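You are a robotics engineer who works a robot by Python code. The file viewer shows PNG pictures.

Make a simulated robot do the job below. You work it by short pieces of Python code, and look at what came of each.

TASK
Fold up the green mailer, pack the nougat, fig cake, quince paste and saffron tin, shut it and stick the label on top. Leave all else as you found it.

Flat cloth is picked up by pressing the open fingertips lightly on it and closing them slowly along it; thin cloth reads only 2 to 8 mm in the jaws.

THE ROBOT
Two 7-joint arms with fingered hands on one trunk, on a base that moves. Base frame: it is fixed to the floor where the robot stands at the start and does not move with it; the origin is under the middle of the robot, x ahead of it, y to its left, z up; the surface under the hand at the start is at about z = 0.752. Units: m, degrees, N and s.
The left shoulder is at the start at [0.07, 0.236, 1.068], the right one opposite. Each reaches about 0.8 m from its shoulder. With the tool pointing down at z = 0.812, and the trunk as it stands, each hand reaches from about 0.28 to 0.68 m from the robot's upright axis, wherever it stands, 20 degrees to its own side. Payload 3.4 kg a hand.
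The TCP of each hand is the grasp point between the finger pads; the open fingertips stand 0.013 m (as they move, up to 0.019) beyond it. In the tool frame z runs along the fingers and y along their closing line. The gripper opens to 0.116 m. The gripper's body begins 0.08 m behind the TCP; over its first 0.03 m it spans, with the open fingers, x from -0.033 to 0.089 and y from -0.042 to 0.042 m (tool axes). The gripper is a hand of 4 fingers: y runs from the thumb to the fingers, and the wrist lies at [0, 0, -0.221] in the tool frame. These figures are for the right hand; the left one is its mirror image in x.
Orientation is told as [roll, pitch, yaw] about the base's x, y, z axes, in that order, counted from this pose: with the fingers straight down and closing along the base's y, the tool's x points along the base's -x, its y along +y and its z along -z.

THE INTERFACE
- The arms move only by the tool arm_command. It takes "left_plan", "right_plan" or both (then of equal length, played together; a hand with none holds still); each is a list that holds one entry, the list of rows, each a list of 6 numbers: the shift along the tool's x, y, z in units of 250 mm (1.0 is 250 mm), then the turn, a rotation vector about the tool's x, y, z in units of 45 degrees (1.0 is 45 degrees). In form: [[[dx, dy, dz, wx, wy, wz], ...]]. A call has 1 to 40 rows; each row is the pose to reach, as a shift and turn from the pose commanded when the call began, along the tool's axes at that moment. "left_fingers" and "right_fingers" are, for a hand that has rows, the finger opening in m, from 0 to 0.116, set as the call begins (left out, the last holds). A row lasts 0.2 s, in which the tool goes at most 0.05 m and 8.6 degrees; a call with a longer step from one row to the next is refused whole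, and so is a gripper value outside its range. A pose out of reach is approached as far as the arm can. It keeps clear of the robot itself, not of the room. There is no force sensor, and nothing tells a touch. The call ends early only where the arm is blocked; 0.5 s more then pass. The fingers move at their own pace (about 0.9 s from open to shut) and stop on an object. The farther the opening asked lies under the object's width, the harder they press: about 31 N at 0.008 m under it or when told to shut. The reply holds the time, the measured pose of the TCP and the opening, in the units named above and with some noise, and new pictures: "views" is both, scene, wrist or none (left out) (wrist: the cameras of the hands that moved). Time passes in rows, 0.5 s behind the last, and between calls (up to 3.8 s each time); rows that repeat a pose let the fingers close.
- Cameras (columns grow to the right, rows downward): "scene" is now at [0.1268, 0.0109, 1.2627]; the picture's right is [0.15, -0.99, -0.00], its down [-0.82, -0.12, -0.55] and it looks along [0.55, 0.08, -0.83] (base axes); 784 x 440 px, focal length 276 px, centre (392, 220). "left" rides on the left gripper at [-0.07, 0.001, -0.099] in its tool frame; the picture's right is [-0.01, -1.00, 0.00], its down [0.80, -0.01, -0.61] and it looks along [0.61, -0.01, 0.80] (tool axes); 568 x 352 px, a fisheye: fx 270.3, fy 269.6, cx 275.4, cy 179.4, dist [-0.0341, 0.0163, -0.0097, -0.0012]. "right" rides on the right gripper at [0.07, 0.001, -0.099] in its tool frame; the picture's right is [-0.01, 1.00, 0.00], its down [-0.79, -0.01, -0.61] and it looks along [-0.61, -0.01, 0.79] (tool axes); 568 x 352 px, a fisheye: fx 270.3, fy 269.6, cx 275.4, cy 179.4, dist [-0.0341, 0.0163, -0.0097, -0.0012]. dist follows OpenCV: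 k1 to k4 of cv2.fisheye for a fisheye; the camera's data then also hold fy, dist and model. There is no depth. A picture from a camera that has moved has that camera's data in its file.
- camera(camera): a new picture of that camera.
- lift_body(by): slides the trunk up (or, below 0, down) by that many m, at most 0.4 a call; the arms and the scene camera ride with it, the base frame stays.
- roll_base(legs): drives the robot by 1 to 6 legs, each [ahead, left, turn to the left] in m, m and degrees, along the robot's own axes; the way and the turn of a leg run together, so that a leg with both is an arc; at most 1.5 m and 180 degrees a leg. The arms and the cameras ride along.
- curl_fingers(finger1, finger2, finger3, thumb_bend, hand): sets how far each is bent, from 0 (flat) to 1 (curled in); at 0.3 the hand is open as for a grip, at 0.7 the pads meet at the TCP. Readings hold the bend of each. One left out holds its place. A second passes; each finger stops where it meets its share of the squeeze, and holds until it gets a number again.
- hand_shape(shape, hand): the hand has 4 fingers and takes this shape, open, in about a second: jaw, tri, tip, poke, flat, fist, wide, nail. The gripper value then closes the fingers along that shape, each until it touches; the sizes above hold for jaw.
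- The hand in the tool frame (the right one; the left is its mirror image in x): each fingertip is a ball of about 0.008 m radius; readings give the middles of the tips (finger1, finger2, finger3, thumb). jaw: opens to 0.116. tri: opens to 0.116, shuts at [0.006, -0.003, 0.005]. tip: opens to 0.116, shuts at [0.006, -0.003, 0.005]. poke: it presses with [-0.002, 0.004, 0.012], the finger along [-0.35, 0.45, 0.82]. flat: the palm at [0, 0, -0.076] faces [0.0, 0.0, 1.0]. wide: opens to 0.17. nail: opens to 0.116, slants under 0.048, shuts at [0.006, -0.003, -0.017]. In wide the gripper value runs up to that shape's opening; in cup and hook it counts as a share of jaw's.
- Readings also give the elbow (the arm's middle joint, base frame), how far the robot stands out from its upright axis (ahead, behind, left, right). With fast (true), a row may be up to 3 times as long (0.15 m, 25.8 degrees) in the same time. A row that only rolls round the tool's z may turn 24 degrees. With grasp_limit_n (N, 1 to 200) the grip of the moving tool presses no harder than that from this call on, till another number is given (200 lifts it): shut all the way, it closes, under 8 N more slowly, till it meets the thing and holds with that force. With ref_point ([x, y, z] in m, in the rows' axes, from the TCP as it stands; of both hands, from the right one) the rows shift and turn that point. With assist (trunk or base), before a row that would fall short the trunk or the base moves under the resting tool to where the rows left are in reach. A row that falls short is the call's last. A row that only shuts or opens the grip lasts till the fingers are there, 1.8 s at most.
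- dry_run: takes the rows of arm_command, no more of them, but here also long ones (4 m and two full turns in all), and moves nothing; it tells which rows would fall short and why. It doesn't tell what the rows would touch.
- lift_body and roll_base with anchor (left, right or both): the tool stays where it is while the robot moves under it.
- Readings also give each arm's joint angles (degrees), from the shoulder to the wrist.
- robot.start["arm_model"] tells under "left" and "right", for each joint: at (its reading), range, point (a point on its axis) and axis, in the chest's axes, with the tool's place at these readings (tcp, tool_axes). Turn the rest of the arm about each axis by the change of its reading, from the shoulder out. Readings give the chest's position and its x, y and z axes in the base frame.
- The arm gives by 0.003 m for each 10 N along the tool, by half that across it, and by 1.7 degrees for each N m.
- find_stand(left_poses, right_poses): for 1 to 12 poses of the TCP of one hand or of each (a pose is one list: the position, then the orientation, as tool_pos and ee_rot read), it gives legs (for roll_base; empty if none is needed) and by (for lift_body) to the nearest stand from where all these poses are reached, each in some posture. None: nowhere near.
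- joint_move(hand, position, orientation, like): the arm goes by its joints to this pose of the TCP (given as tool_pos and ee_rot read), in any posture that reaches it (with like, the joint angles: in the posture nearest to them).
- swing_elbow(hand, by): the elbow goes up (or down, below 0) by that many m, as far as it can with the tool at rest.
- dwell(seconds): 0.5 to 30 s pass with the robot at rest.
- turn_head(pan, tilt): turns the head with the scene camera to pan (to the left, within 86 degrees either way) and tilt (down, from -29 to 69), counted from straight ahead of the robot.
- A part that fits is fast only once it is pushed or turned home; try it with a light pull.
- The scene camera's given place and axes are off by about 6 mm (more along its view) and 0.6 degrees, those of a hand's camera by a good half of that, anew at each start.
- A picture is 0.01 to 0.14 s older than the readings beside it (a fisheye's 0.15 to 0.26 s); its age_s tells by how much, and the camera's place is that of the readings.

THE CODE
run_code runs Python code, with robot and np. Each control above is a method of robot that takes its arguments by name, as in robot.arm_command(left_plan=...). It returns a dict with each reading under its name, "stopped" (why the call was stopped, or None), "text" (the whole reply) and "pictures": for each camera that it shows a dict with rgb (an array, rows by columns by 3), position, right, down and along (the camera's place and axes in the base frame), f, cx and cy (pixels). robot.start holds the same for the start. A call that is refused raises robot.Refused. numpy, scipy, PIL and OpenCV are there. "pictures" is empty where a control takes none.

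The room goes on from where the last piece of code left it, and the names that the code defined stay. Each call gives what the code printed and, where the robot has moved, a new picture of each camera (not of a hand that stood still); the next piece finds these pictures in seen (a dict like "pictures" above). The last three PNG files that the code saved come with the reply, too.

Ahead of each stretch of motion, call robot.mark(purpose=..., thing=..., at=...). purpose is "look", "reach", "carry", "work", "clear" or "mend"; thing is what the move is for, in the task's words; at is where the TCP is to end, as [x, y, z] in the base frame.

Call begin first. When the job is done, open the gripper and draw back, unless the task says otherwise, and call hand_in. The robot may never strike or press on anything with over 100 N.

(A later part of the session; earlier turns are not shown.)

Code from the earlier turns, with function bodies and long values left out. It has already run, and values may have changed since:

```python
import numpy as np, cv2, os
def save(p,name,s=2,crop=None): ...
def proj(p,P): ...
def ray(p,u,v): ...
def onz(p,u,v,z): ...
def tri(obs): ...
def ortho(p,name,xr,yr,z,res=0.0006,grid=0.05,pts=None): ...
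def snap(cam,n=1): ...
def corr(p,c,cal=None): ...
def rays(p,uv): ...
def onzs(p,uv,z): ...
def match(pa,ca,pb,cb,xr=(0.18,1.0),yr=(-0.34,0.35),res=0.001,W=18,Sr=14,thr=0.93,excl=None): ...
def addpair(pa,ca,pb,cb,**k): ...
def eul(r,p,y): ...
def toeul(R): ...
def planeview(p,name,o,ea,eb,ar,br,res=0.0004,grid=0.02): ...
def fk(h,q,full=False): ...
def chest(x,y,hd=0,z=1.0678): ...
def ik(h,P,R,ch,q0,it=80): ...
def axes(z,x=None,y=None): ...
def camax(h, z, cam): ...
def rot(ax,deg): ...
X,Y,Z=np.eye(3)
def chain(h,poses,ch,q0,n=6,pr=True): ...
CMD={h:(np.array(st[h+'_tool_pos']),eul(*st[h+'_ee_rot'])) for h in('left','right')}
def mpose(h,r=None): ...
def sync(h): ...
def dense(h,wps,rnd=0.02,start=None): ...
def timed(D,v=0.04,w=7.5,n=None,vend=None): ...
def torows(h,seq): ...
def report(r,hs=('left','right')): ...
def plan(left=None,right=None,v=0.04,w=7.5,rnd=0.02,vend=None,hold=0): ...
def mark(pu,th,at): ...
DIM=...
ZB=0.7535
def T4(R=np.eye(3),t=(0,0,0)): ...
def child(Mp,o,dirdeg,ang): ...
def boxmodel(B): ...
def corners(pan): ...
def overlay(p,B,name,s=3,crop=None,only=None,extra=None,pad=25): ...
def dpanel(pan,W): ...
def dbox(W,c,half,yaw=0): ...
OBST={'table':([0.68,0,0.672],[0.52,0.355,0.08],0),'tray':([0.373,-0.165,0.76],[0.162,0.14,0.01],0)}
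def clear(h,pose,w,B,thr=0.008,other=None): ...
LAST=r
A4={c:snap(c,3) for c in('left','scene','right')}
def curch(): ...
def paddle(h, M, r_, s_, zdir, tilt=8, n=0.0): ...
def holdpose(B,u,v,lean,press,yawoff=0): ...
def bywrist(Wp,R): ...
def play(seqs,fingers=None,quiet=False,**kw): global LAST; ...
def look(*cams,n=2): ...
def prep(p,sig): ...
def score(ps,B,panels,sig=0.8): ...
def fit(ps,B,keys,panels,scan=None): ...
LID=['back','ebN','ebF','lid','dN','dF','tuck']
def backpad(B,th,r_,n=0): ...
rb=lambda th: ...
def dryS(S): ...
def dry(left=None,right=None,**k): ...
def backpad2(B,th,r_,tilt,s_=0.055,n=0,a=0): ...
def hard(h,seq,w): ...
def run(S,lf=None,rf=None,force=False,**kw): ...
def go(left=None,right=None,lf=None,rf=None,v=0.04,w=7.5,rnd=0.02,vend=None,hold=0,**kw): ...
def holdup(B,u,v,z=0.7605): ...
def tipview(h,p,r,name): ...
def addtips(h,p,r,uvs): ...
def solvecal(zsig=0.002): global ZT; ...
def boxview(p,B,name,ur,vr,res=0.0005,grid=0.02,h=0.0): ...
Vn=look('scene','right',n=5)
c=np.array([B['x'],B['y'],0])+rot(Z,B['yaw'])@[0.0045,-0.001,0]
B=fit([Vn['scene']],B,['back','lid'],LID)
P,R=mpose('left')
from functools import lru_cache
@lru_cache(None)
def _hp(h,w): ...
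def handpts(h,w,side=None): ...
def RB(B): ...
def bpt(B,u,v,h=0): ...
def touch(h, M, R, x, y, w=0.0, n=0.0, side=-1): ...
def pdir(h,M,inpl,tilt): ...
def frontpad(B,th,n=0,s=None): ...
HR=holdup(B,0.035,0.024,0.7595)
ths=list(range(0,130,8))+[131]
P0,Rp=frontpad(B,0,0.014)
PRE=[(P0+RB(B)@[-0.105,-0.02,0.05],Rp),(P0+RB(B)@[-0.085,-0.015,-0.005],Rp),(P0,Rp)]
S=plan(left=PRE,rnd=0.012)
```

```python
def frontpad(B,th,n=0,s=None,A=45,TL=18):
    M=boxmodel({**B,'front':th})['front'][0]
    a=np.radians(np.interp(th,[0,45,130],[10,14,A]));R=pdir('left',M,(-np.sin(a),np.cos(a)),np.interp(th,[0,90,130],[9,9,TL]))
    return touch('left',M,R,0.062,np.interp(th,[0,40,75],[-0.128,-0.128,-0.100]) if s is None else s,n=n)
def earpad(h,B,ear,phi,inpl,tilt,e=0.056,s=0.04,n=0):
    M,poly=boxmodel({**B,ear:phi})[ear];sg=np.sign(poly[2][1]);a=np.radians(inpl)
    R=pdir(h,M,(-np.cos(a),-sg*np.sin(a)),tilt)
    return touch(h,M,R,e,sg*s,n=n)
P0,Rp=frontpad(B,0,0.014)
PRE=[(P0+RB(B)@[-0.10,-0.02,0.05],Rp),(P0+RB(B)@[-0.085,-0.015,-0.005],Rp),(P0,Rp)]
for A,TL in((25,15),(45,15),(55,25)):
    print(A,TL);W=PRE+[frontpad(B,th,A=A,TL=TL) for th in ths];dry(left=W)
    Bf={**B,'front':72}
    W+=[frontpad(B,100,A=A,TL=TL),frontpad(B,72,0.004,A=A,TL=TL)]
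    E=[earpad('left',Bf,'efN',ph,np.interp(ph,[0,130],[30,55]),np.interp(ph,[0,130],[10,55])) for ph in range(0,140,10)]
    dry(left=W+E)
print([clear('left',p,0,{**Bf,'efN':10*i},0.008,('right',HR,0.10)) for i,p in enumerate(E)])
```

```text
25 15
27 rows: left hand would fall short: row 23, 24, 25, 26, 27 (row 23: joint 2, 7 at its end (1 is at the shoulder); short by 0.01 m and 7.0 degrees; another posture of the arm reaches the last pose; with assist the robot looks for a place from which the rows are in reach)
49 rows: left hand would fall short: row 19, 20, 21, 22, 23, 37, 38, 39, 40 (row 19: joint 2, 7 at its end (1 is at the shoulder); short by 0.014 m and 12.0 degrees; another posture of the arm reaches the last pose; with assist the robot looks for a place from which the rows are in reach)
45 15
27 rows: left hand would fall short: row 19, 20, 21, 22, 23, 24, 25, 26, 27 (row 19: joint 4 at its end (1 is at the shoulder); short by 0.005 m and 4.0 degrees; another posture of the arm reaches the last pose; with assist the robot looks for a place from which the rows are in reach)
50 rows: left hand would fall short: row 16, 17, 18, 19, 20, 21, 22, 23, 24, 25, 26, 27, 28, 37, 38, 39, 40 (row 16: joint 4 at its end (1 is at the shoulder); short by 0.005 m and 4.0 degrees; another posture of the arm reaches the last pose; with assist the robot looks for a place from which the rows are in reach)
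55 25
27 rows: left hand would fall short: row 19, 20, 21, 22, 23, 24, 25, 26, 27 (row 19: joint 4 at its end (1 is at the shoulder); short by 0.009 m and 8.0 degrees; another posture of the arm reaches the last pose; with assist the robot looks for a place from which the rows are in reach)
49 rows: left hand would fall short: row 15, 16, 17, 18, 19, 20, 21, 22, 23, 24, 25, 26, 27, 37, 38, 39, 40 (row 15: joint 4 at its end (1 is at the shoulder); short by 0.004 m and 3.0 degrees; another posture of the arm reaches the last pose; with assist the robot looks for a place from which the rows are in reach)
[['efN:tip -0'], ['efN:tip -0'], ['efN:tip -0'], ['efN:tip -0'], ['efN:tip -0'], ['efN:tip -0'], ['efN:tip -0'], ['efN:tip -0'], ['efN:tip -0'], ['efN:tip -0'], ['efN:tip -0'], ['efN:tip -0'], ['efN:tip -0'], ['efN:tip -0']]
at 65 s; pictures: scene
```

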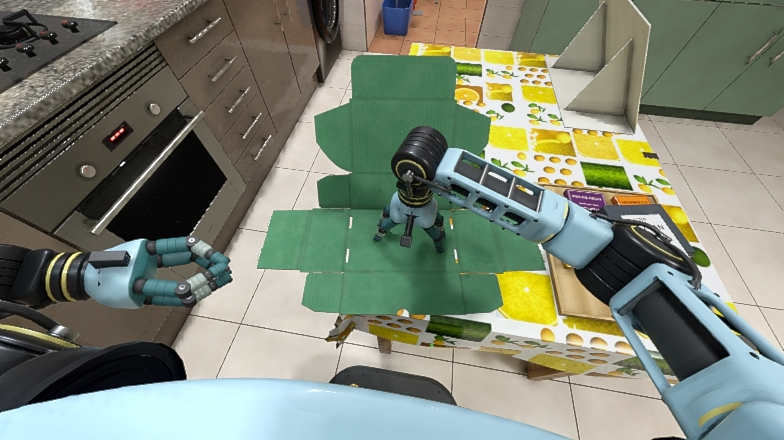

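```python
PR,RR=CMD['right']
HR=holdup(B,0.035,0.024,0.7605)
mark('reach','green mailer',HR[0])
r=go(right=[(PR+[0,0,0.021],RR),(HR[0]+[0,0,0.024],HR[1])],rf=0.10,rnd=0.006,force=True)
r=robot.roll_base(legs=[[-0.07,0,0]],anchor='right');LAST=r;print(r['text'][:200]);sync('left');sync('right');report(r);print(r['chest position'])
```

```text
right at [0.3521 0.2423 0.7848] [-0.2, 0.1, 8.8] err mm [-0.5 -0.2  0.3] deg 0.3 w 0.1009 q [64.3, 14.6, -71.4, 91.2, -115.2, 101.1, 151.6]
clock: 69.1
left_tool_pos: [0.0786, 0.5199, 0.8886]
left_ee_rot: [-0.1, 69.4, 112.3]
left_gripper_width: 0.0001
left_shape: jaw
left_bend: [0.71, 0.71, 0.72, 0.7]
left_fingertips: [[-0.0189, 0.0058, 0
left at [0.0786 0.5199 0.8886] [-0.1, 69.4, 112.3] err mm [0. 0. 0.] deg 0.0 w 0.0001 q [-11.2, 142.6, -63.8, 136.3, -140.1, -69.9, 97.5]
right at [0.3516 0.242  0.7843] [-0.2, 0.2, 8.8] err mm [0. 0. 0.] deg 0.0 w 0.1009 q [69.2, 7.8, -71.0, 70.0, -115.1, 97.1, 138.7]
[-0.1643, 0.2444, 1.0715]
at 69 s; pictures: scene, right, left
```

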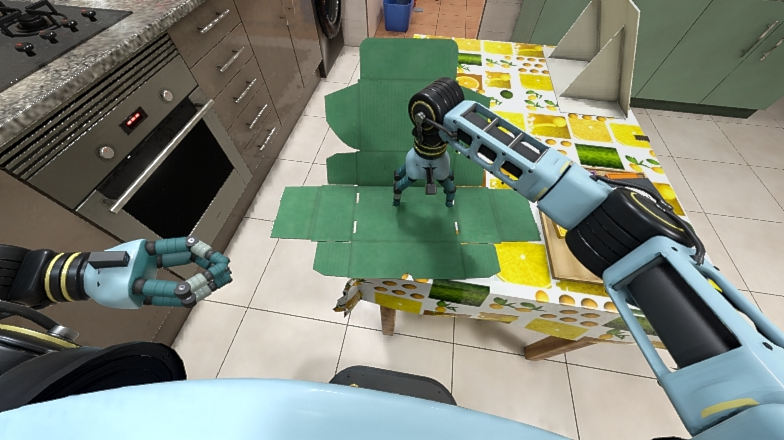

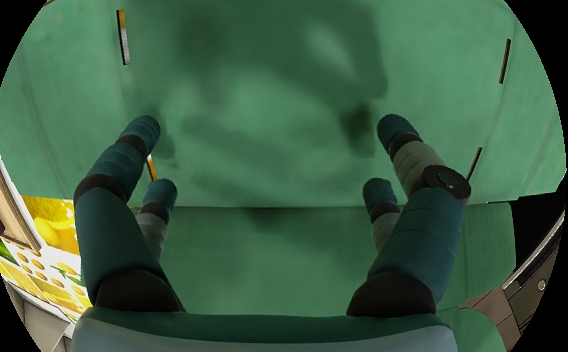

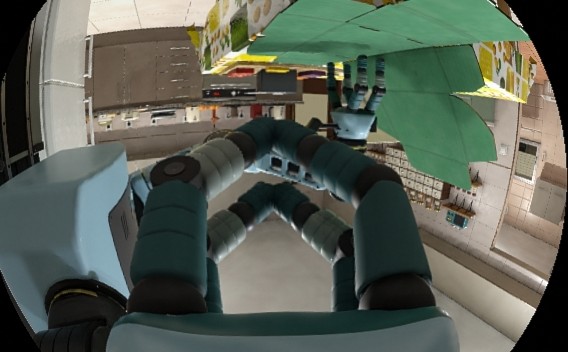

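```python
V=look()
B=fit([V['scene']],B,['x','y','yaw'],['front','efN','efF','oN','iN','base'])
B=fit([V['scene'],V['left']],B,['back','lid'],LID)
overlay(V['left'],B,'a.png',2.5)
P0,Rp=frontpad(B,0,0.014)
PRE=[(P0+RB(B)@[-0.10,-0.03,0.06],Rp),(P0+RB(B)@[-0.085,-0.015,-0.005],Rp),(P0,Rp)]
Bf={**B,'front':72}
for A,TL in((25,15),(45,15),(55,25)):
    print(A,TL);W=PRE+[frontpad(B,th,A=A,TL=TL) for th in ths]
    W+=[frontpad(B,100,A=A,TL=TL),frontpad(B,72,0.004,A=A,TL=TL)]
    E=[earpad('left',Bf,'efN',ph,np.interp(ph,[0,130],[30,55]),np.interp(ph,[0,130],[10,55])) for ph in range(0,140,10)]
    dry(left=W+E)
q0=np.array(LAST['left_joint angles']);ch=curch()
q1,ep,er,pts=ik('left',*PRE[0],ch,[0,30,-10,85,-60,95,-10],200);print(q1.round(),ep,er,pts[3])
for s in np.linspace(0,1,9):
    p,R=fk('left',q0+s*(q1-q0));p=ch[0]+ch[1]@p;print(p.round(3),clear('left',(p,ch[1]@R),0,B,0.04))
chain('left',PRE+[frontpad(B,th) for th in ths[3::4]]+E[::4],ch,q1);
```

```text
{'x': 0.3216, 'y': 0.2729, 'yaw': -81.4}
{'back': 58.6, 'lid': 2.3}
25 15
50 rows: left hand would fall short: row 16, 17, 18, 19, 20, 21, 22, 23, 24, 25, 26, 27, 28, 29, 30, 31, 32, 33, 34, 35, 36, 37, 38, 39, 40 (row 16: joint 3, 7 at its end (1 is at the shoulder); short by 0.005 m and 4.0 degrees; another posture of the arm reaches the last pose; with assist the robot looks for a place from which the rows are in reach)
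45 15
50 rows: left hand would fall short: row 15, 16, 17, 18, 19, 20, 21, 22, 23, 24, 25, 26, 27, 28, 29, 30, 31, 32, 33, 34, 35, 36, 37, 38, 39, 40 (row 15: joint 7 at its end (1 is at the shoulder); short by 0.003 m and 2.0 degrees; another posture of the arm reaches the last pose; with assist the robot looks for a place from which the rows are in reach)
55 25
50 rows: left hand would fall short: row 16, 17, 18, 19, 20, 21, 22, 23, 24, 25, 26 (row 16: joint 7 at its end (1 is at the shoulder); short by 0.008 m and 6.0 degrees; another posture of the arm reaches the last pose; with assist the robot looks for a place from which the rows are in reach)
[-36.  28.  16.  99. -44.  86. -22.] 9.156070603851745e-06 0.0003971673835555796 [-0.21798544  0.6169069   0.8641201 ]
[0.075 0.52  0.89 ] []
[0.138 0.526 0.822] []
[0.188 0.531 0.762] ['iN:tip 5']
[0.215 0.532 0.712] ['iN:mid -11']
[0.217 0.522 0.673] ['iN:prox 1']
[0.201 0.497 0.657] ['iN:palm 6']
[0.178 0.468 0.672] ['iN:palm 15']
[0.154 0.456 0.715] ['efN:tip 12', 'oN:mid 37', 'rN:prox 37', 'iN:prox 27']
[0.12  0.475 0.77 ] ['efN:tip 32']
[0.12  0.475 0.77 ] [-37.  29.  15.  99. -44.  85. -22.] err 0.000 0.0 elbow [-0.22  0.62  0.87]
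[0.137 0.462 0.705] [-25.  39.  -6.  82. -33.  81. -38.] err 0.000 0.0 elbow [-0.17  0.65  0.86]
[0.165 0.381 0.71 ] [-21.  34. -14.  89. -37.  69. -36.] err 0.000 0.0 elbow [-0.16  0.63  0.85]
[0.158 0.38  0.752] [-32.  45. -12. 108. -30.  51. -13.] err 0.000 0.0 elbow [-0.18  0.67  0.89]
[0.17  0.368 0.789] [-36.  67. -12. 127. -20.  25.  19.] err 0.000 0.0 elbow [-0.14  0.73  0.96]
[0.199 0.357 0.815] [ 22.  83. -54. 134. -66.  20. 114.] err 0.000 0.0 elbow [-0.06  0.75  1.02]
[0.236 0.361 0.822] [ 57.  69. -71. 118. -70.  52. 152.] err 0.000 0.0 elbow [0.01 0.73 1.01]
[0.18  0.426 0.783] [ 43.  95. -90. 131.   7.  17.  18.] err 0.000 0.0 elbow [-0.1   0.76  1.07]
[0.219 0.435 0.793] [ 45.  85. -71. 118. -47.  41.  58.] err 0.000 0.0 elbow [-0.06  0.75  1.04]
[0.255 0.416 0.8  ] [ 55.  65. -69. 100. -58.  68.  47.] err 0.000 0.0 elbow [0.02 0.72 1.  ]
[0.272 0.38  0.8  ] [ 72.  44. -85.  78. -55.  86.  20.] err 0.000 0.0 elbow [0.11 0.65 1.01]
at 69 s; pictures: scene, a.png
```

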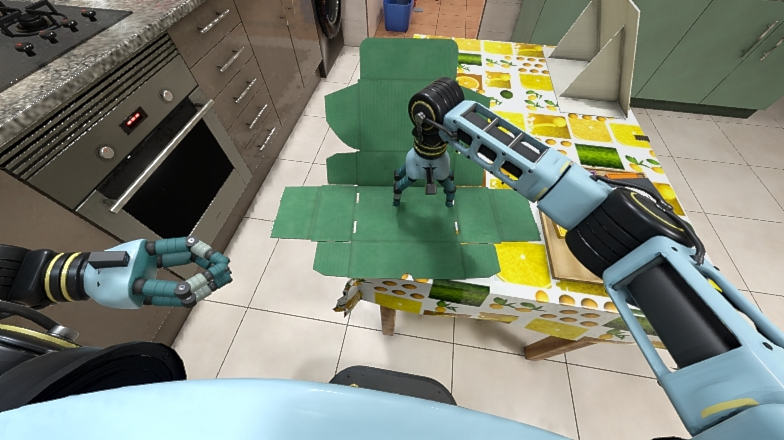

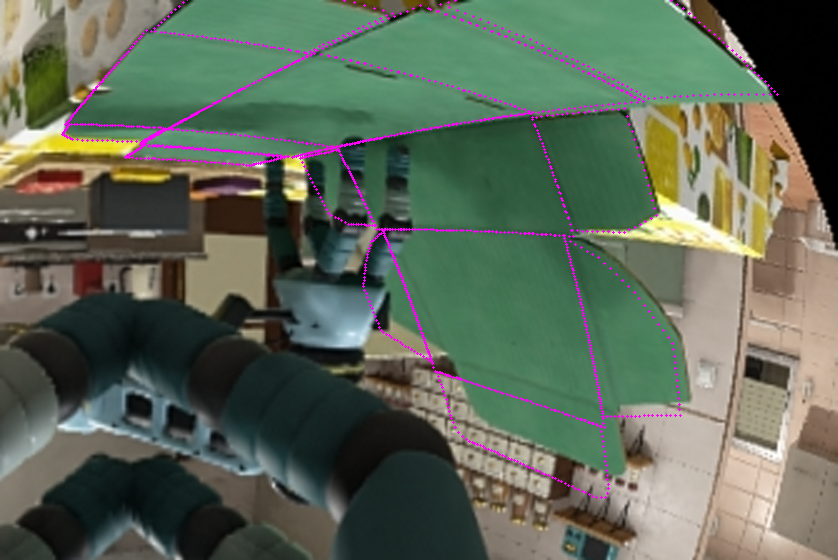

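```python
B=fit([V['left']],{**B,'back':57,'lid':-4},['back','lid'],['back','ebN','lid','dN','tuck'])
overlay(V['left'],B,'a.png',2.5)
def mind(h,pose,w,B):
    pts,rad,nm=handpts(h,w);W=pose[0]+pts@pose[1].T
    return min([(dbox(W,np.array(c),np.array(hf),yw)-rad).min() for c,hf,yw in OBST.values()]+[(dpanel(p,W)-rad).min() for p in boxmodel(B).values()])
for P in([0.06,0.50,0.80],[0.05,0.48,0.84],[0.08,0.52,0.86],[0.02,0.48,0.80],[0.06,0.56,0.82]):
  for d in([0.2,-1,-0.1],[0.2,-0.8,-0.6],[0.1,-0.5,-0.85]):
    R=camax('left',d,[0,0.3,-1])
    q1,ep,er,pts=ik('left',P,R,ch,[0,70,-40,110,-50,60,-10],200)
    m=[];tc=[]
    for s in np.linspace(0,1,13):
        p,Rr=fk('left',q0+s*(q1-q0));p=ch[0]+ch[1]@p;m.append(mind('left',(p,ch[1]@Rr),0,B));tc.append(p)
    tc=np.array(tc)
    print(P,d,q1.round(),'err %.3f'%ep,'clear %.3f'%min(m),'zmin %.2f xmax %.2f'%(tc[:,2].min(),tc[:,0].max()))
```

```text
{'back': 59.0, 'lid': -6.2}
[0.06, 0.5, 0.8] [0.2, -1, -0.1] [-15. 105. -56. 114.  18.  70. -79.] err 0.000 clear 0.094 zmin 0.67 xmax 0.14
[0.06, 0.5, 0.8] [0.2, -0.8, -0.6] [  9. 124. -69. 137.   6.  38. -62.] err 0.000 clear 0.100 zmin 0.73 xmax 0.15
[0.06, 0.5, 0.8] [0.1, -0.5, -0.85] [ 34. 126. -70. 143. -60.  34.   9.] err 0.064 clear 0.085 zmin 0.78 xmax 0.16
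[0.05, 0.48, 0.84] [0.2, -1, -0.1] [-12. 114. -60. 125.  22.  68. -83.] err 0.000 clear 0.098 zmin 0.69 xmax 0.14
[0.05, 0.48, 0.84] [0.2, -0.8, -0.6] [ 31. 131. -80. 143. -12.  39. -42.] err 0.024 clear 0.109 zmin 0.77 xmax 0.15
[0.05, 0.48, 0.84] [0.1, -0.5, -0.85] [ 64. 134. -84. 143. -65.  53.  18.] err 0.120 clear 0.115 zmin 0.82 xmax 0.17
[0.08, 0.52, 0.86] [0.2, -1, -0.1] [ -6. 116. -60. 118.  21.  75. -74.] err 0.000 clear 0.099 zmin 0.70 xmax 0.14
[0.08, 0.52, 0.86] [0.2, -0.8, -0.6] [ 32. 130. -74. 137. -10.  49. -37.] err 0.000 clear 0.107 zmin 0.78 xmax 0.16
[0.08, 0.52, 0.86] [0.1, -0.5, -0.85] [ 60. 127. -74. 143. -57.  57.  15.] err 0.035 clear 0.104 zmin 0.83 xmax 0.18
[0.02, 0.48, 0.8] [0.2, -1, -0.1] [-16. 106. -62. 120.  18.  67. -87.] err 0.000 clear 0.097 zmin 0.67 xmax 0.13
[0.02, 0.48, 0.8] [0.2, -0.8, -0.6] [ 15. 127. -81. 143.   2.  34. -67.] err 0.007 clear 0.106 zmin 0.73 xmax 0.14
[0.02, 0.48, 0.8] [0.1, -0.5, -0.85] [ 45. 139. -86. 143. -64.  37.   4.] err 0.150 clear 0.117 zmin 0.79 xmax 0.15
[0.06, 0.56, 0.82] [0.2, -1, -0.1] [-11. 109. -61. 107.  18.  81. -77.] err 0.000 clear 0.100 zmin 0.68 xmax 0.14
[0.06, 0.56, 0.82] [0.2, -0.8, -0.6] [ 13. 129. -72. 129.   4.  51. -60.] err 0.000 clear 0.108 zmin 0.74 xmax 0.15
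[0.06, 0.56, 0.82] [0.1, -0.5, -0.85] [ 44. 131. -76. 142. -50.  46.  -5.] err 0.000 clear 0.106 zmin 0.80 xmax 0.16
at 69 s; pictures: a.png
```

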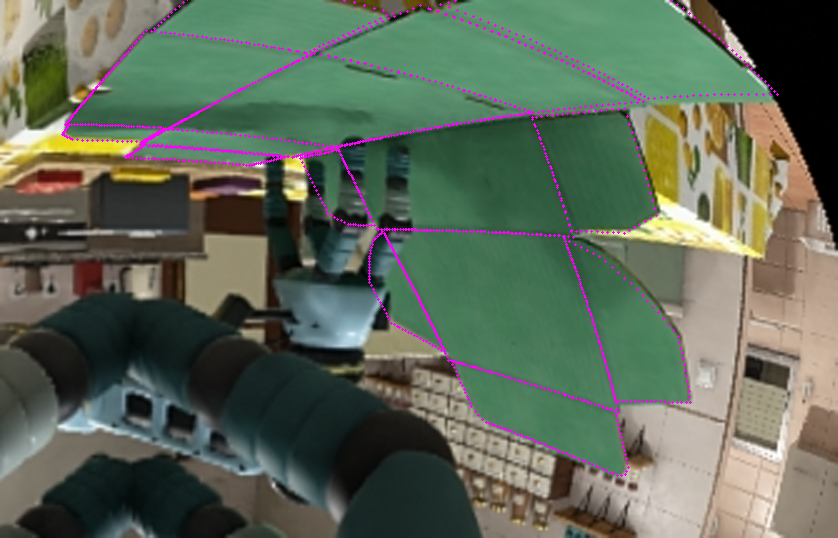

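```python
HR=holdup(B,0.035,0.024,0.7600)
r=go(right=[HR],rnd=0,v=0.015,force=True)
R=camax('left',[0.2,-0.85,-0.5],[0,0.3,-1]);P=[0.085,0.52,0.83]
q1,ep,er,pts=ik('left',P,R,ch,[15,110,-60,125,-10,55,-45],200);print(q1.round())
mark('reach','green mailer front wall',P0)
r=robot.joint_move(hand='left',position=P,orientation=[float(a) for a in toeul(R)],like=[float(a) for a in q1]);LAST=r
CMD['left']=(np.array(P),R);report(r);print(r['text'][:100])
P0,Rp=frontpad(B,0,0.014)
PRE=[(P0+RB(B)@[-0.09,-0.03,0.0],Rp),(P0,Rp)]
for A,TL in((25,15),(45,15),(55,25)):
    print(A,TL);W=PRE+[frontpad(B,th,A=A,TL=TL) for th in ths]
    W+=[frontpad(B,100,A=A,TL=TL),frontpad(B,72,0.004,A=A,TL=TL)]
    E=[earpad('left',Bf,'efN',ph,np.interp(ph,[0,130],[30,55]),np.interp(ph,[0,130],[10,55])) for ph in range(0,140,10)]
    dry(left=W+E)
```

```text
right at [0.3503 0.2431 0.7668] [0.0, -0.2, 8.8] err mm [-0.2  1.2  6.8] deg 0.3 w 0.1 q [67.6, 7.8, -72.1, 69.2, -116.2, 94.8, 138.3]
[ 18. 122. -71. 130.   2.  50. -53.]
left at [0.0838 0.5198 0.8302] [-6.5, 60.1, 95.7] err mm [-1.2 -0.2  0.2] deg 0.2 w 0.0001 q [19.5, 122.5, -71.5, 130.5, 1.3, 49.6, -53.0]
right at [0.3503 0.243  0.7667] [0.0, -0.2, 8.9] err mm [-0.2  1.1  6.7] deg 0.4 w 0.1 q [67.6, 7.8, -72.0, 69.3, -116.1, 94.8, 138.2]
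clock: 73.9
left_tool_pos: [0.0838, 0.5198, 0.8302]
left_ee_rot: [-6.5, 60.1, 95.7]
left_gripper_wid
25 15
49 rows: every row is in reach
45 15
50 rows: every row is in reach
55 25
49 rows: left hand would fall short: row 27 (row 27: the arm can't take that pose from this posture; short by 0.011 m and 5.0 degrees; another posture of the arm reaches the last pose; with assist the robot looks for a place from which the rows are in reach)
at 74 s; pictures: scene, right, left
```

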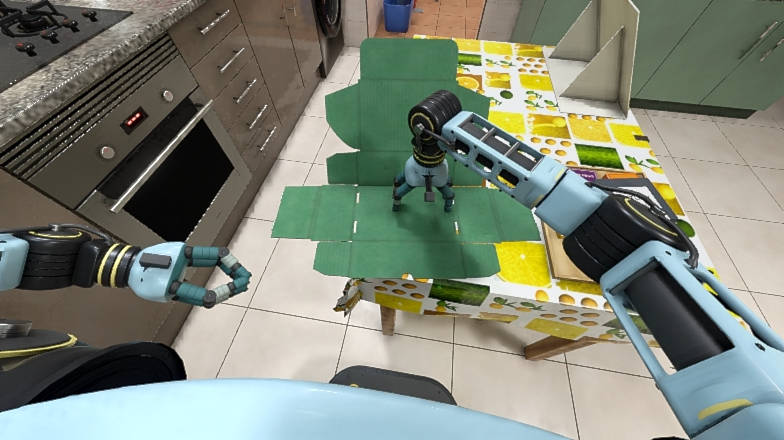

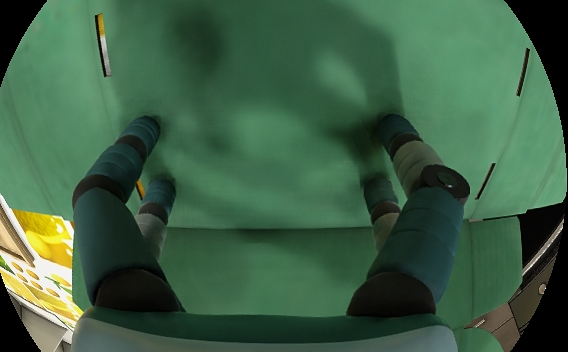

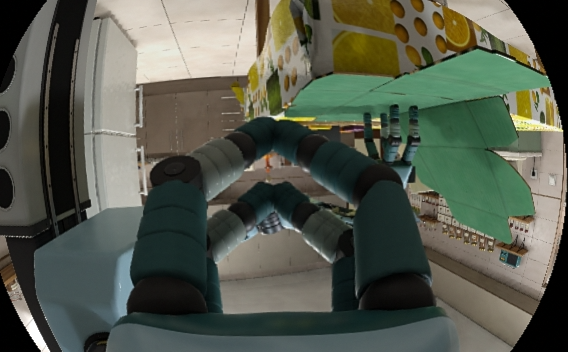

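```python
PRE=[(P0+RB(B)@[-0.095,-0.045,0.01],Rp),(P0+RB(B)@[-0.05,-0.015,-0.003],Rp),(P0,Rp)]
S=plan(left=PRE,rnd=0.015)
print([(i,c) for i,p in enumerate(S['left']) for c in [clear('left',p,0,B,0.012)] if c])
r=run(S)
V=look('scene','left')
overlay(V['scene'],B,'a.png',3);overlay(V['left'],B,'b.png',2,crop=(0,0,568,352))
```

```text
[(9, ['table:tip 8'])]
left at [0.1578 0.3958 0.7083] [179.1, 82.0, -72.8] err mm [-7.1 15.1 -1.8] deg 1.1 w 0.0001 q [20.8, 62.5, -83.2, 89.5, 18.0, 63.3, -72.4]
Traceback (most recent call last):
  File "code44", line 5, in <module>
    r=run(S)
  File "code27", line 23, in run
    return play(S,f,**kw)
  File "code14", line 16, in play
    report(r,list(seqs));raise RuntimeError('move ended short')
                         ^^^^^^^^^^^^^^^^^^^^^^^^^^^^^^^^^^^^^^
RuntimeError: move ended short
at 77 s; pictures: scene, right, left
```

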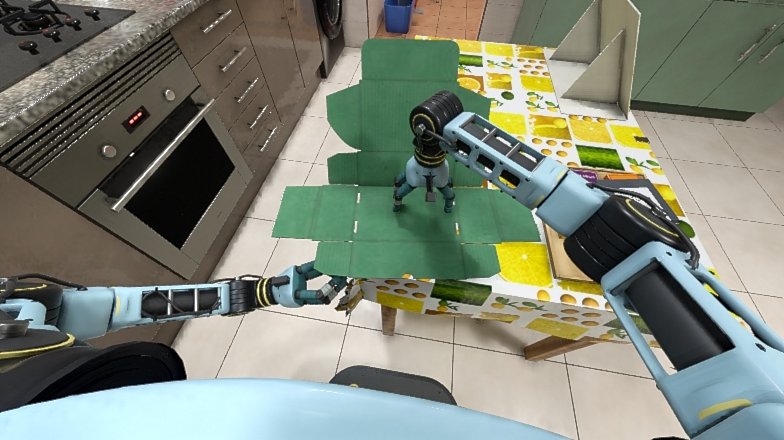

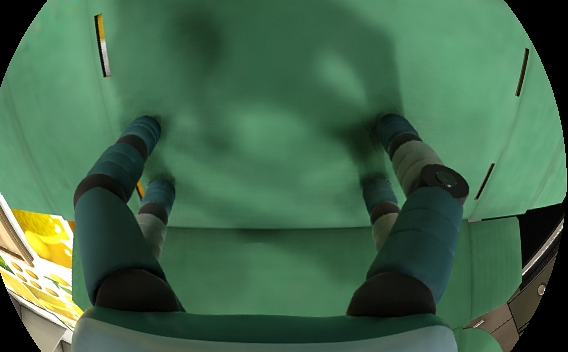

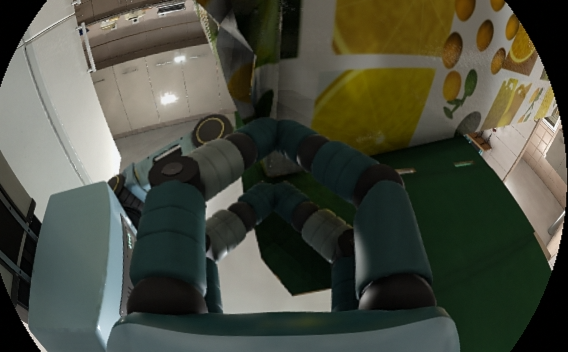

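```python
Pm,Rm=mpose('left');print(LAST['left_fingertips'])
mark('mend','green mailer front wall',Pm+[0,0.006,0.004])
r=go(left=[(Pm+[0.001,0.006,0.004],Rp)],rnd=0)
V=look('scene','left')
B=fit([V['scene']],B,['x','y','yaw'],['front','efF','oN','iN','base'])
overlay(V['scene'],B,'a.png',3);overlay(V['left'],B,'b.png',2,crop=(0,0,568,352))
print((np.linalg.inv(boxmodel(B)['front'][0])@np.append(mpose('left')[0],1)).round(4))
```

```text
[[-0.0186, 0.0057, 0.0036], [0.019, 0.0064, 0.0042], [0.019, -0.0032, 0.0034], [-0.0184, -0.0024, 0.0043]]
left at [0.1586 0.3998 0.7114] [179.4, 81.1, -72.1] err mm [-0.2 -2.  -0.9] deg 0.2 w 0.0001 q [20.1, 63.1, -82.6, 88.9, 18.3, 65.5, -72.5]
{'x': 0.3203, 'y': 0.2737, 'yaw': -81.2}
[ 0.0641 -0.1493 -0.0421  1.    ]
at 78 s; pictures: scene, right, left, a.png, b.png
```

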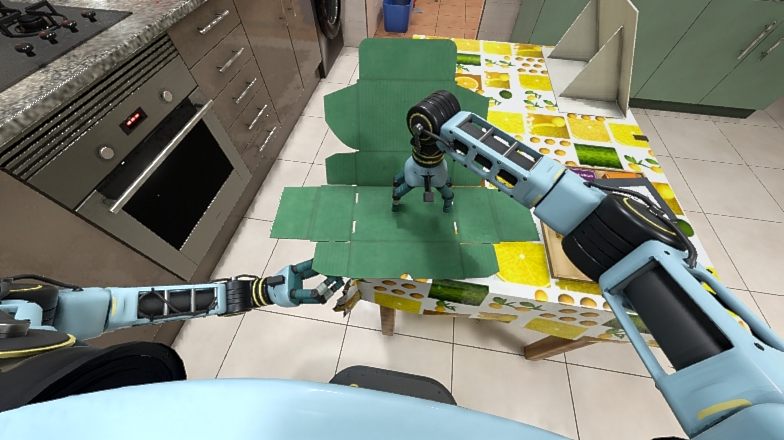

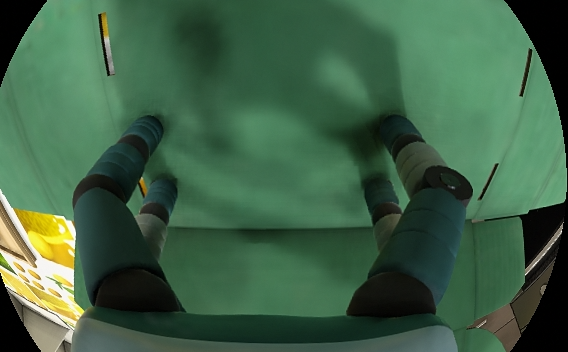

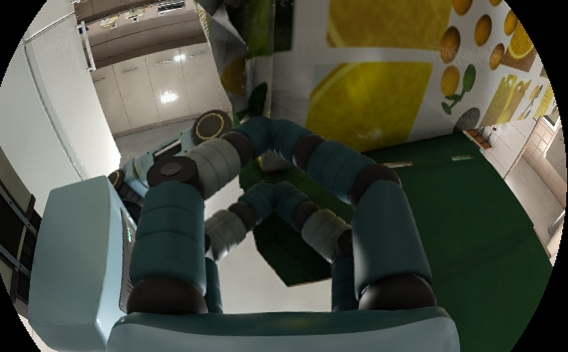

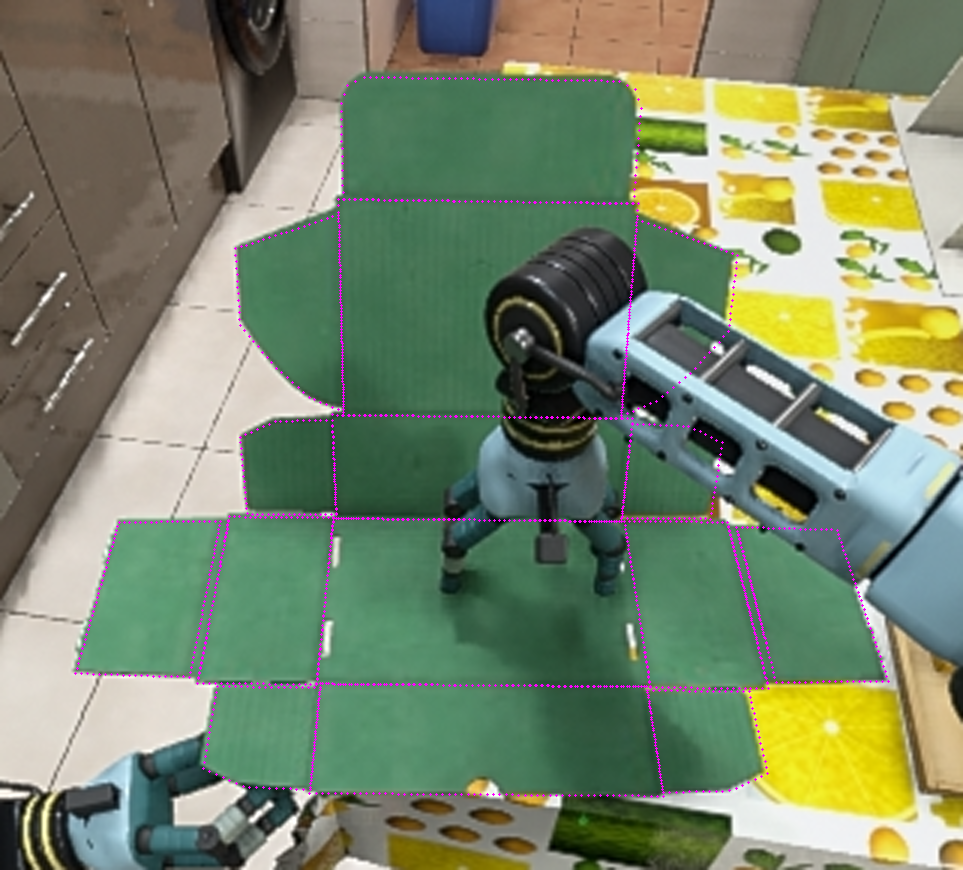

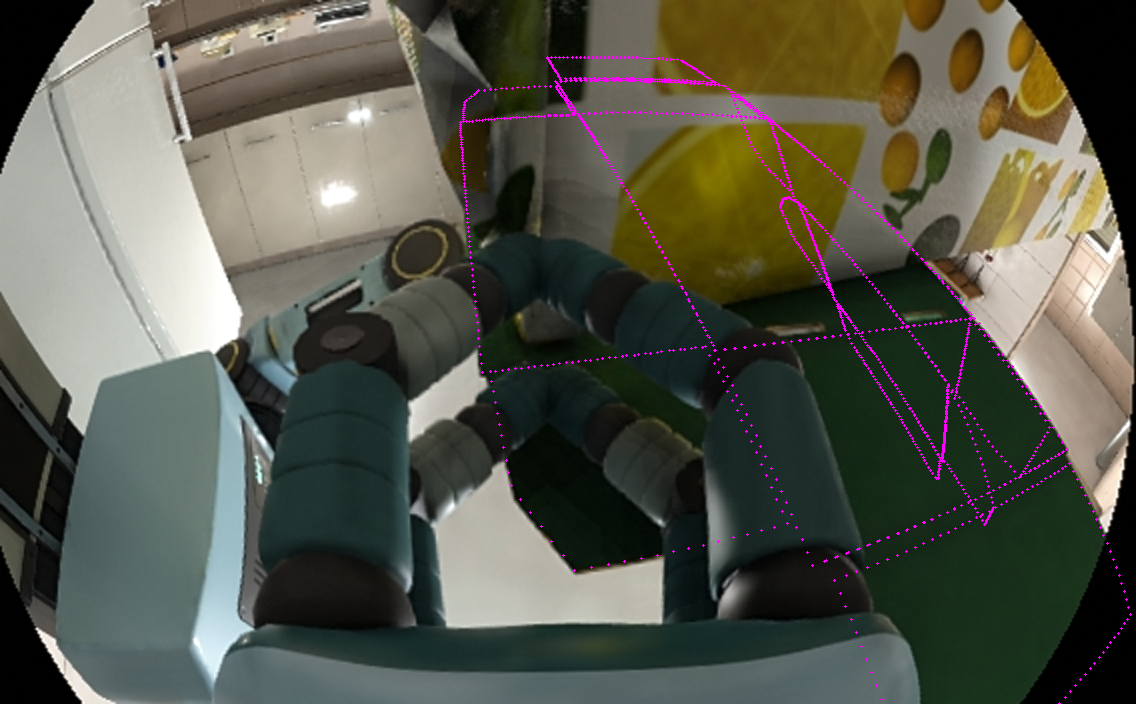

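```python
OBST['drape']=([0.15,0.36,0.66],[0.03,0.021,0.05],0)
sf=lambda th:np.interp(th,[0,20,40,55,78],[-0.146,-0.146,-0.138,-0.125,-0.098])
W=[frontpad(B,th,s=sf(th),A=35,TL=15) for th in list(range(0,125,6))+[129]]
mark('work','green mailer front wall',W[-1][0])
r=go(left=W,v=0.02,w=6,rnd=0.004,force=False)
V=look()
FR=['front','efN','efF']
Bx=fit([V['scene'],V['left'],V['right']],{**B,'front':129},['front','efN'],FR,{'efN':np.arange(-10,50,2.)})
overlay(V['scene'],Bx,'a.png',3);overlay(V['left'],Bx,'b.png',2,crop=(0,0,568,352))
```

```text
left at [0.2461 0.3605 0.8205] [47.4, -29.6, -157.0] err mm [ 0.5 -0.8  0.2] deg 0.3 w 0.0001 q [84.8, 67.7, -105.7, 111.6, -43.3, 44.3, 138.8]
{'front': 132.1, 'efN': 31.7}
at 83 s; pictures: scene, right, left, a.png, b.png
```

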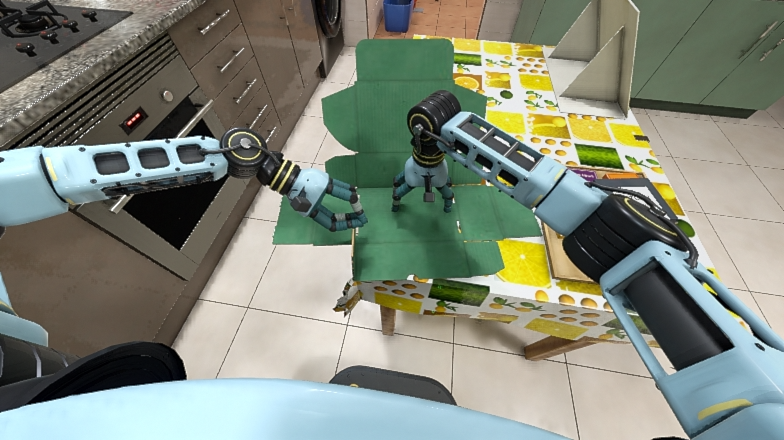

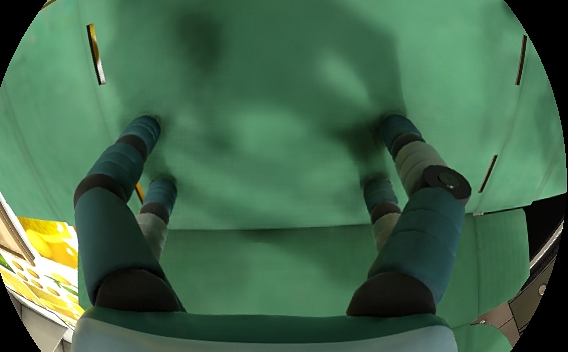

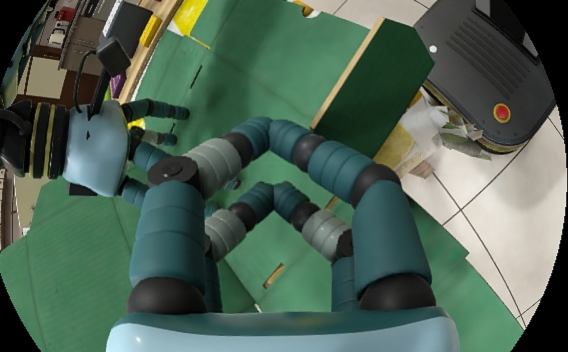

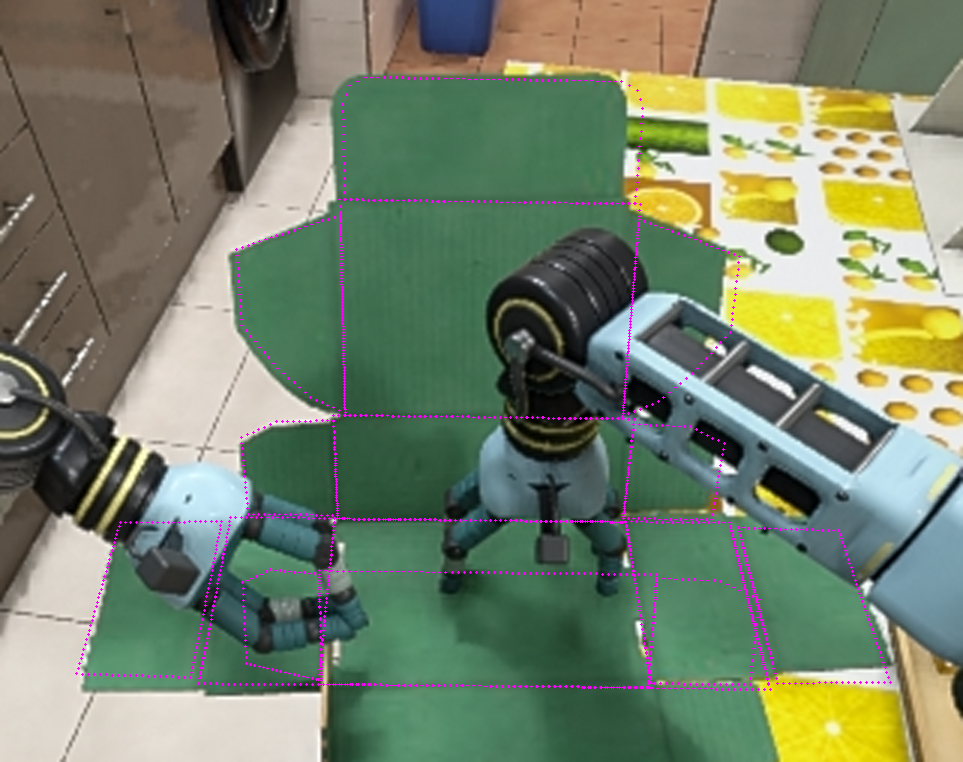

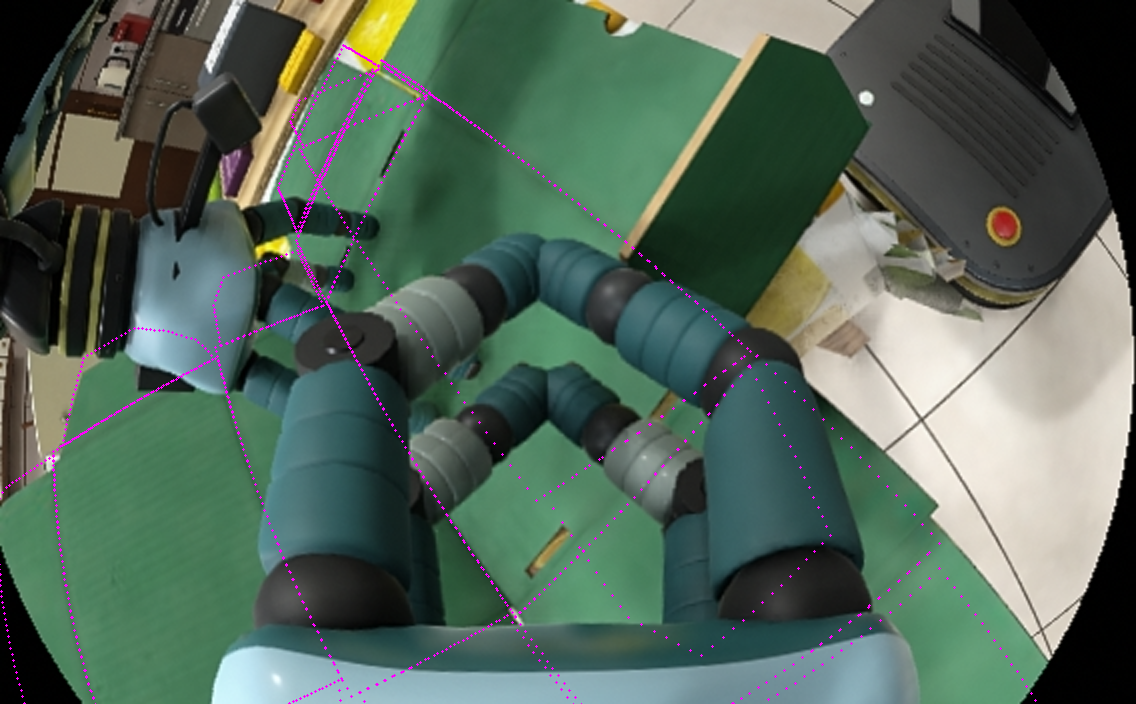

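```python
Bx=fit([V['scene']],{**B,'yaw':-79.8},['x','y','yaw'],['oF','iF','oN','iN','base','lid','dN','tuck'])
Bx=fit([V['scene'],V['left']],{**Bx,'front':3,'efN':85},['front','efN','efF'],FR,{'efN':np.arange(60,110,2.),'front':np.arange(0,20,1.)})
print(clear('left',mpose('left'),0,Bx,0.02))
overlay(V['scene'],Bx,'a.png',3);overlay(V['left'],Bx,'b.png',2,crop=(0,0,568,352))
```

```text
{'x': 0.3203, 'y': 0.2714, 'yaw': -78.6}
{'front': 3.8, 'efN': 96.7, 'efF': 0.2}
['efN:mid -8']
at 83 s; pictures: a.png, b.png
```

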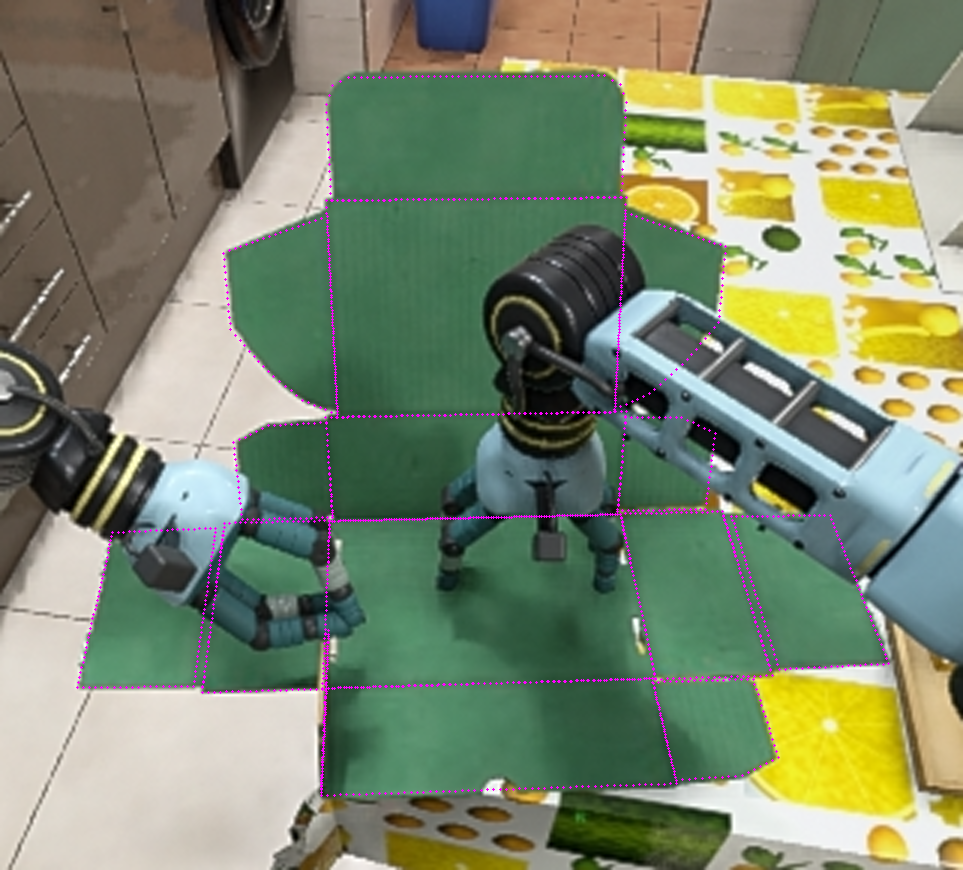

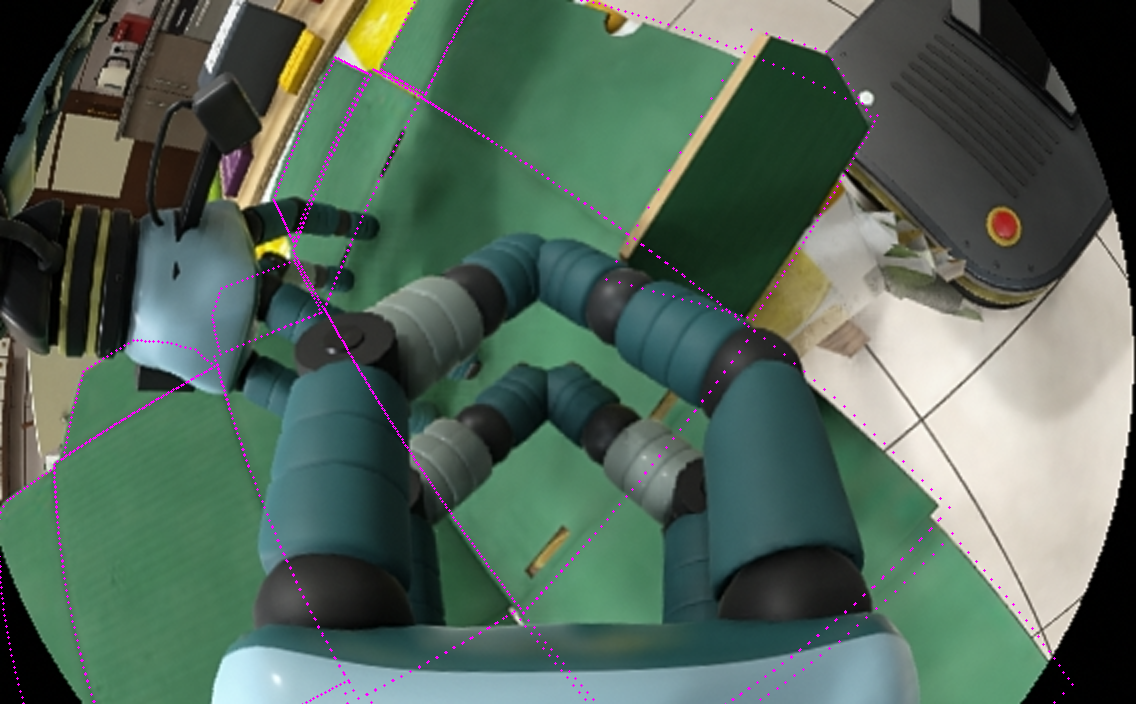

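```python
B={**Bx,'efF':0}
def bax(h,B,d,cam): return RB(B)@camax(h,d,cam)
def bloc(B,P): return RB(B).T@(np.array(P)-[B['x'],B['y'],ZB])
print(bloc(B,mpose('left')[0]),RB(B).T@mpose('left')[1])
def eartouch(h,B,ear,phi,R,e=0.056,s=0.04,n=0):
    M,poly=boxmodel({**B,ear:phi})[ear];return touch(h,M,R,e,np.sign(poly[2][1])*s,n=n)
def Rfe(phi):
    p=np.radians(np.interp(phi,[35,130],[12,42]));return bax('left',B,[np.cos(p),0.05,-np.sin(p)],[0,-1,0.45])
PL,RL=CMD['left']
E=[eartouch('left',B,'efN',ph,Rfe(ph),0.055,0.036) for ph in list(range(35,130,8))+[130]]
W=[(PL+RB(B)@[-0.05,0.012,0.012],RL),(bpt(B,-0.195,-0.07,0.062),Rfe(60)),(E[0][0]+RB(B)@[-0.02,0.005,0.004],E[0][1])]
S=plan(left=W,rnd=0.015)
print([(i,c) for i,p in enumerate(S['left']) for c in [clear('left',p,0,{**B,'efN':48},0.008)] if c])
print([clear('left',p,0,{**B,'efN':ph},0.008,('right',mpose('right'),0.1)) for p,ph in zip(E,list(range(35,130,8))+[130])])
dry(left=W+E)
```

```text
[-0.10192582 -0.05523925  0.067     ] [[-0.17554252  0.58953275  0.78843894]
 [ 0.85159043  0.49275683 -0.17884196]
 [-0.49394187  0.64003268 -0.58854022]]
[(5, ['oN:mid 4', 'rN:mid 2', 'iN:mid -0']), (6, ['oN:mid -6', 'rN:mid -2', 'iN:mid -1'])]
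[['efN:mid -4', 'oN:tip -5', 'iN:knob -2'], ['efN:mid -3', 'oN:mid -1', 'rN:mid 7', 'iN:knob 8'], ['efN:mid -1', 'oN:mid 3'], ['efN:tip -0', 'oN:prox 7'], ['efN:tip -0'], ['efN:tip -0'], ['efN:tip -0'], ['efN:tip -0'], ['efN:tip -0'], ['efN:tip -0'], ['efN:tip -0'], ['efN:tip -0'], ['efN:tip -0']]
12 rows: every row is in reach
at 83 s; pictures: scene
```

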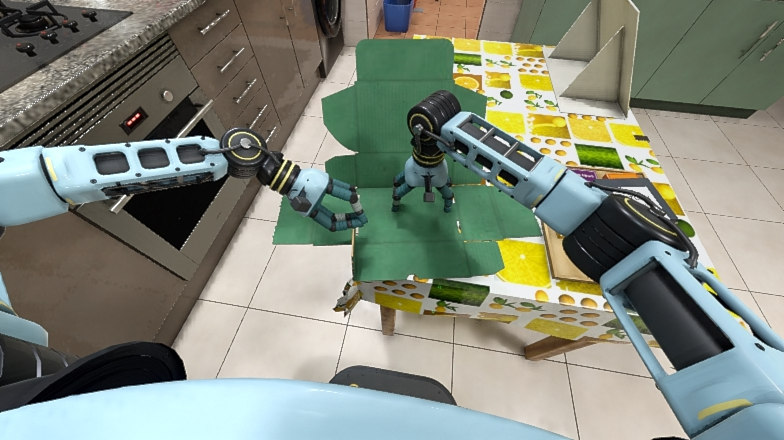

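```python
def Rfe(phi):
    p=np.radians(np.interp(phi,[45,130],[12,42]));return bax('left',B,[np.cos(p),0.15,-np.sin(p)],[0,-1,0.45])
phs=list(range(46,130,7))+[130]
E=[eartouch('left',B,'efN',ph,Rfe(ph),0.056,0.042) for ph in phs]
W=[(PL+RB(B)@[-0.05,0.012,0.012],RL),(bpt(B,-0.195,-0.08,0.066),Rfe(60)),(E[0][0]+RB(B)@[-0.025,0.0,0.003],E[0][1])]
S=plan(left=W,rnd=0.015)
print([(i,c) for i,p in enumerate(S['left']) for c in [clear('left',p,0,{**B,'efN':48},0.006)] if c])
print([clear('left',p,0,{**B,'efN':ph},0.004) for p,ph in zip(E,phs)][:4])
mark('reach','green mailer front ear',W[-1][0])
r=run(S)
V=look('scene','left')
Bx=fit([V['scene'],V['left']],{**B,'efN':50},['front','efN'],FR,{'efN':np.arange(20,100,2.)})
overlay(V['scene'],Bx,'a.png',3);overlay(V['left'],Bx,'b.png',2,crop=(0,0,568,352))
```

```text
[]
[['efN:mid -1'], ['efN:tip -0'], ['efN:tip -0'], ['efN:tip -0']]
left at [0.1822 0.4446 0.7815] [77.0, -21.7, -154.6] err mm [0.9 0.6 0.1] deg 0.5 w 0.0001 q [64.8, 89.3, -114.8, 115.5, 10.7, 42.1, 57.9]
{'front': -0.6, 'efN': 57.1}
at 85 s; pictures: scene, left, a.png, b.png
```

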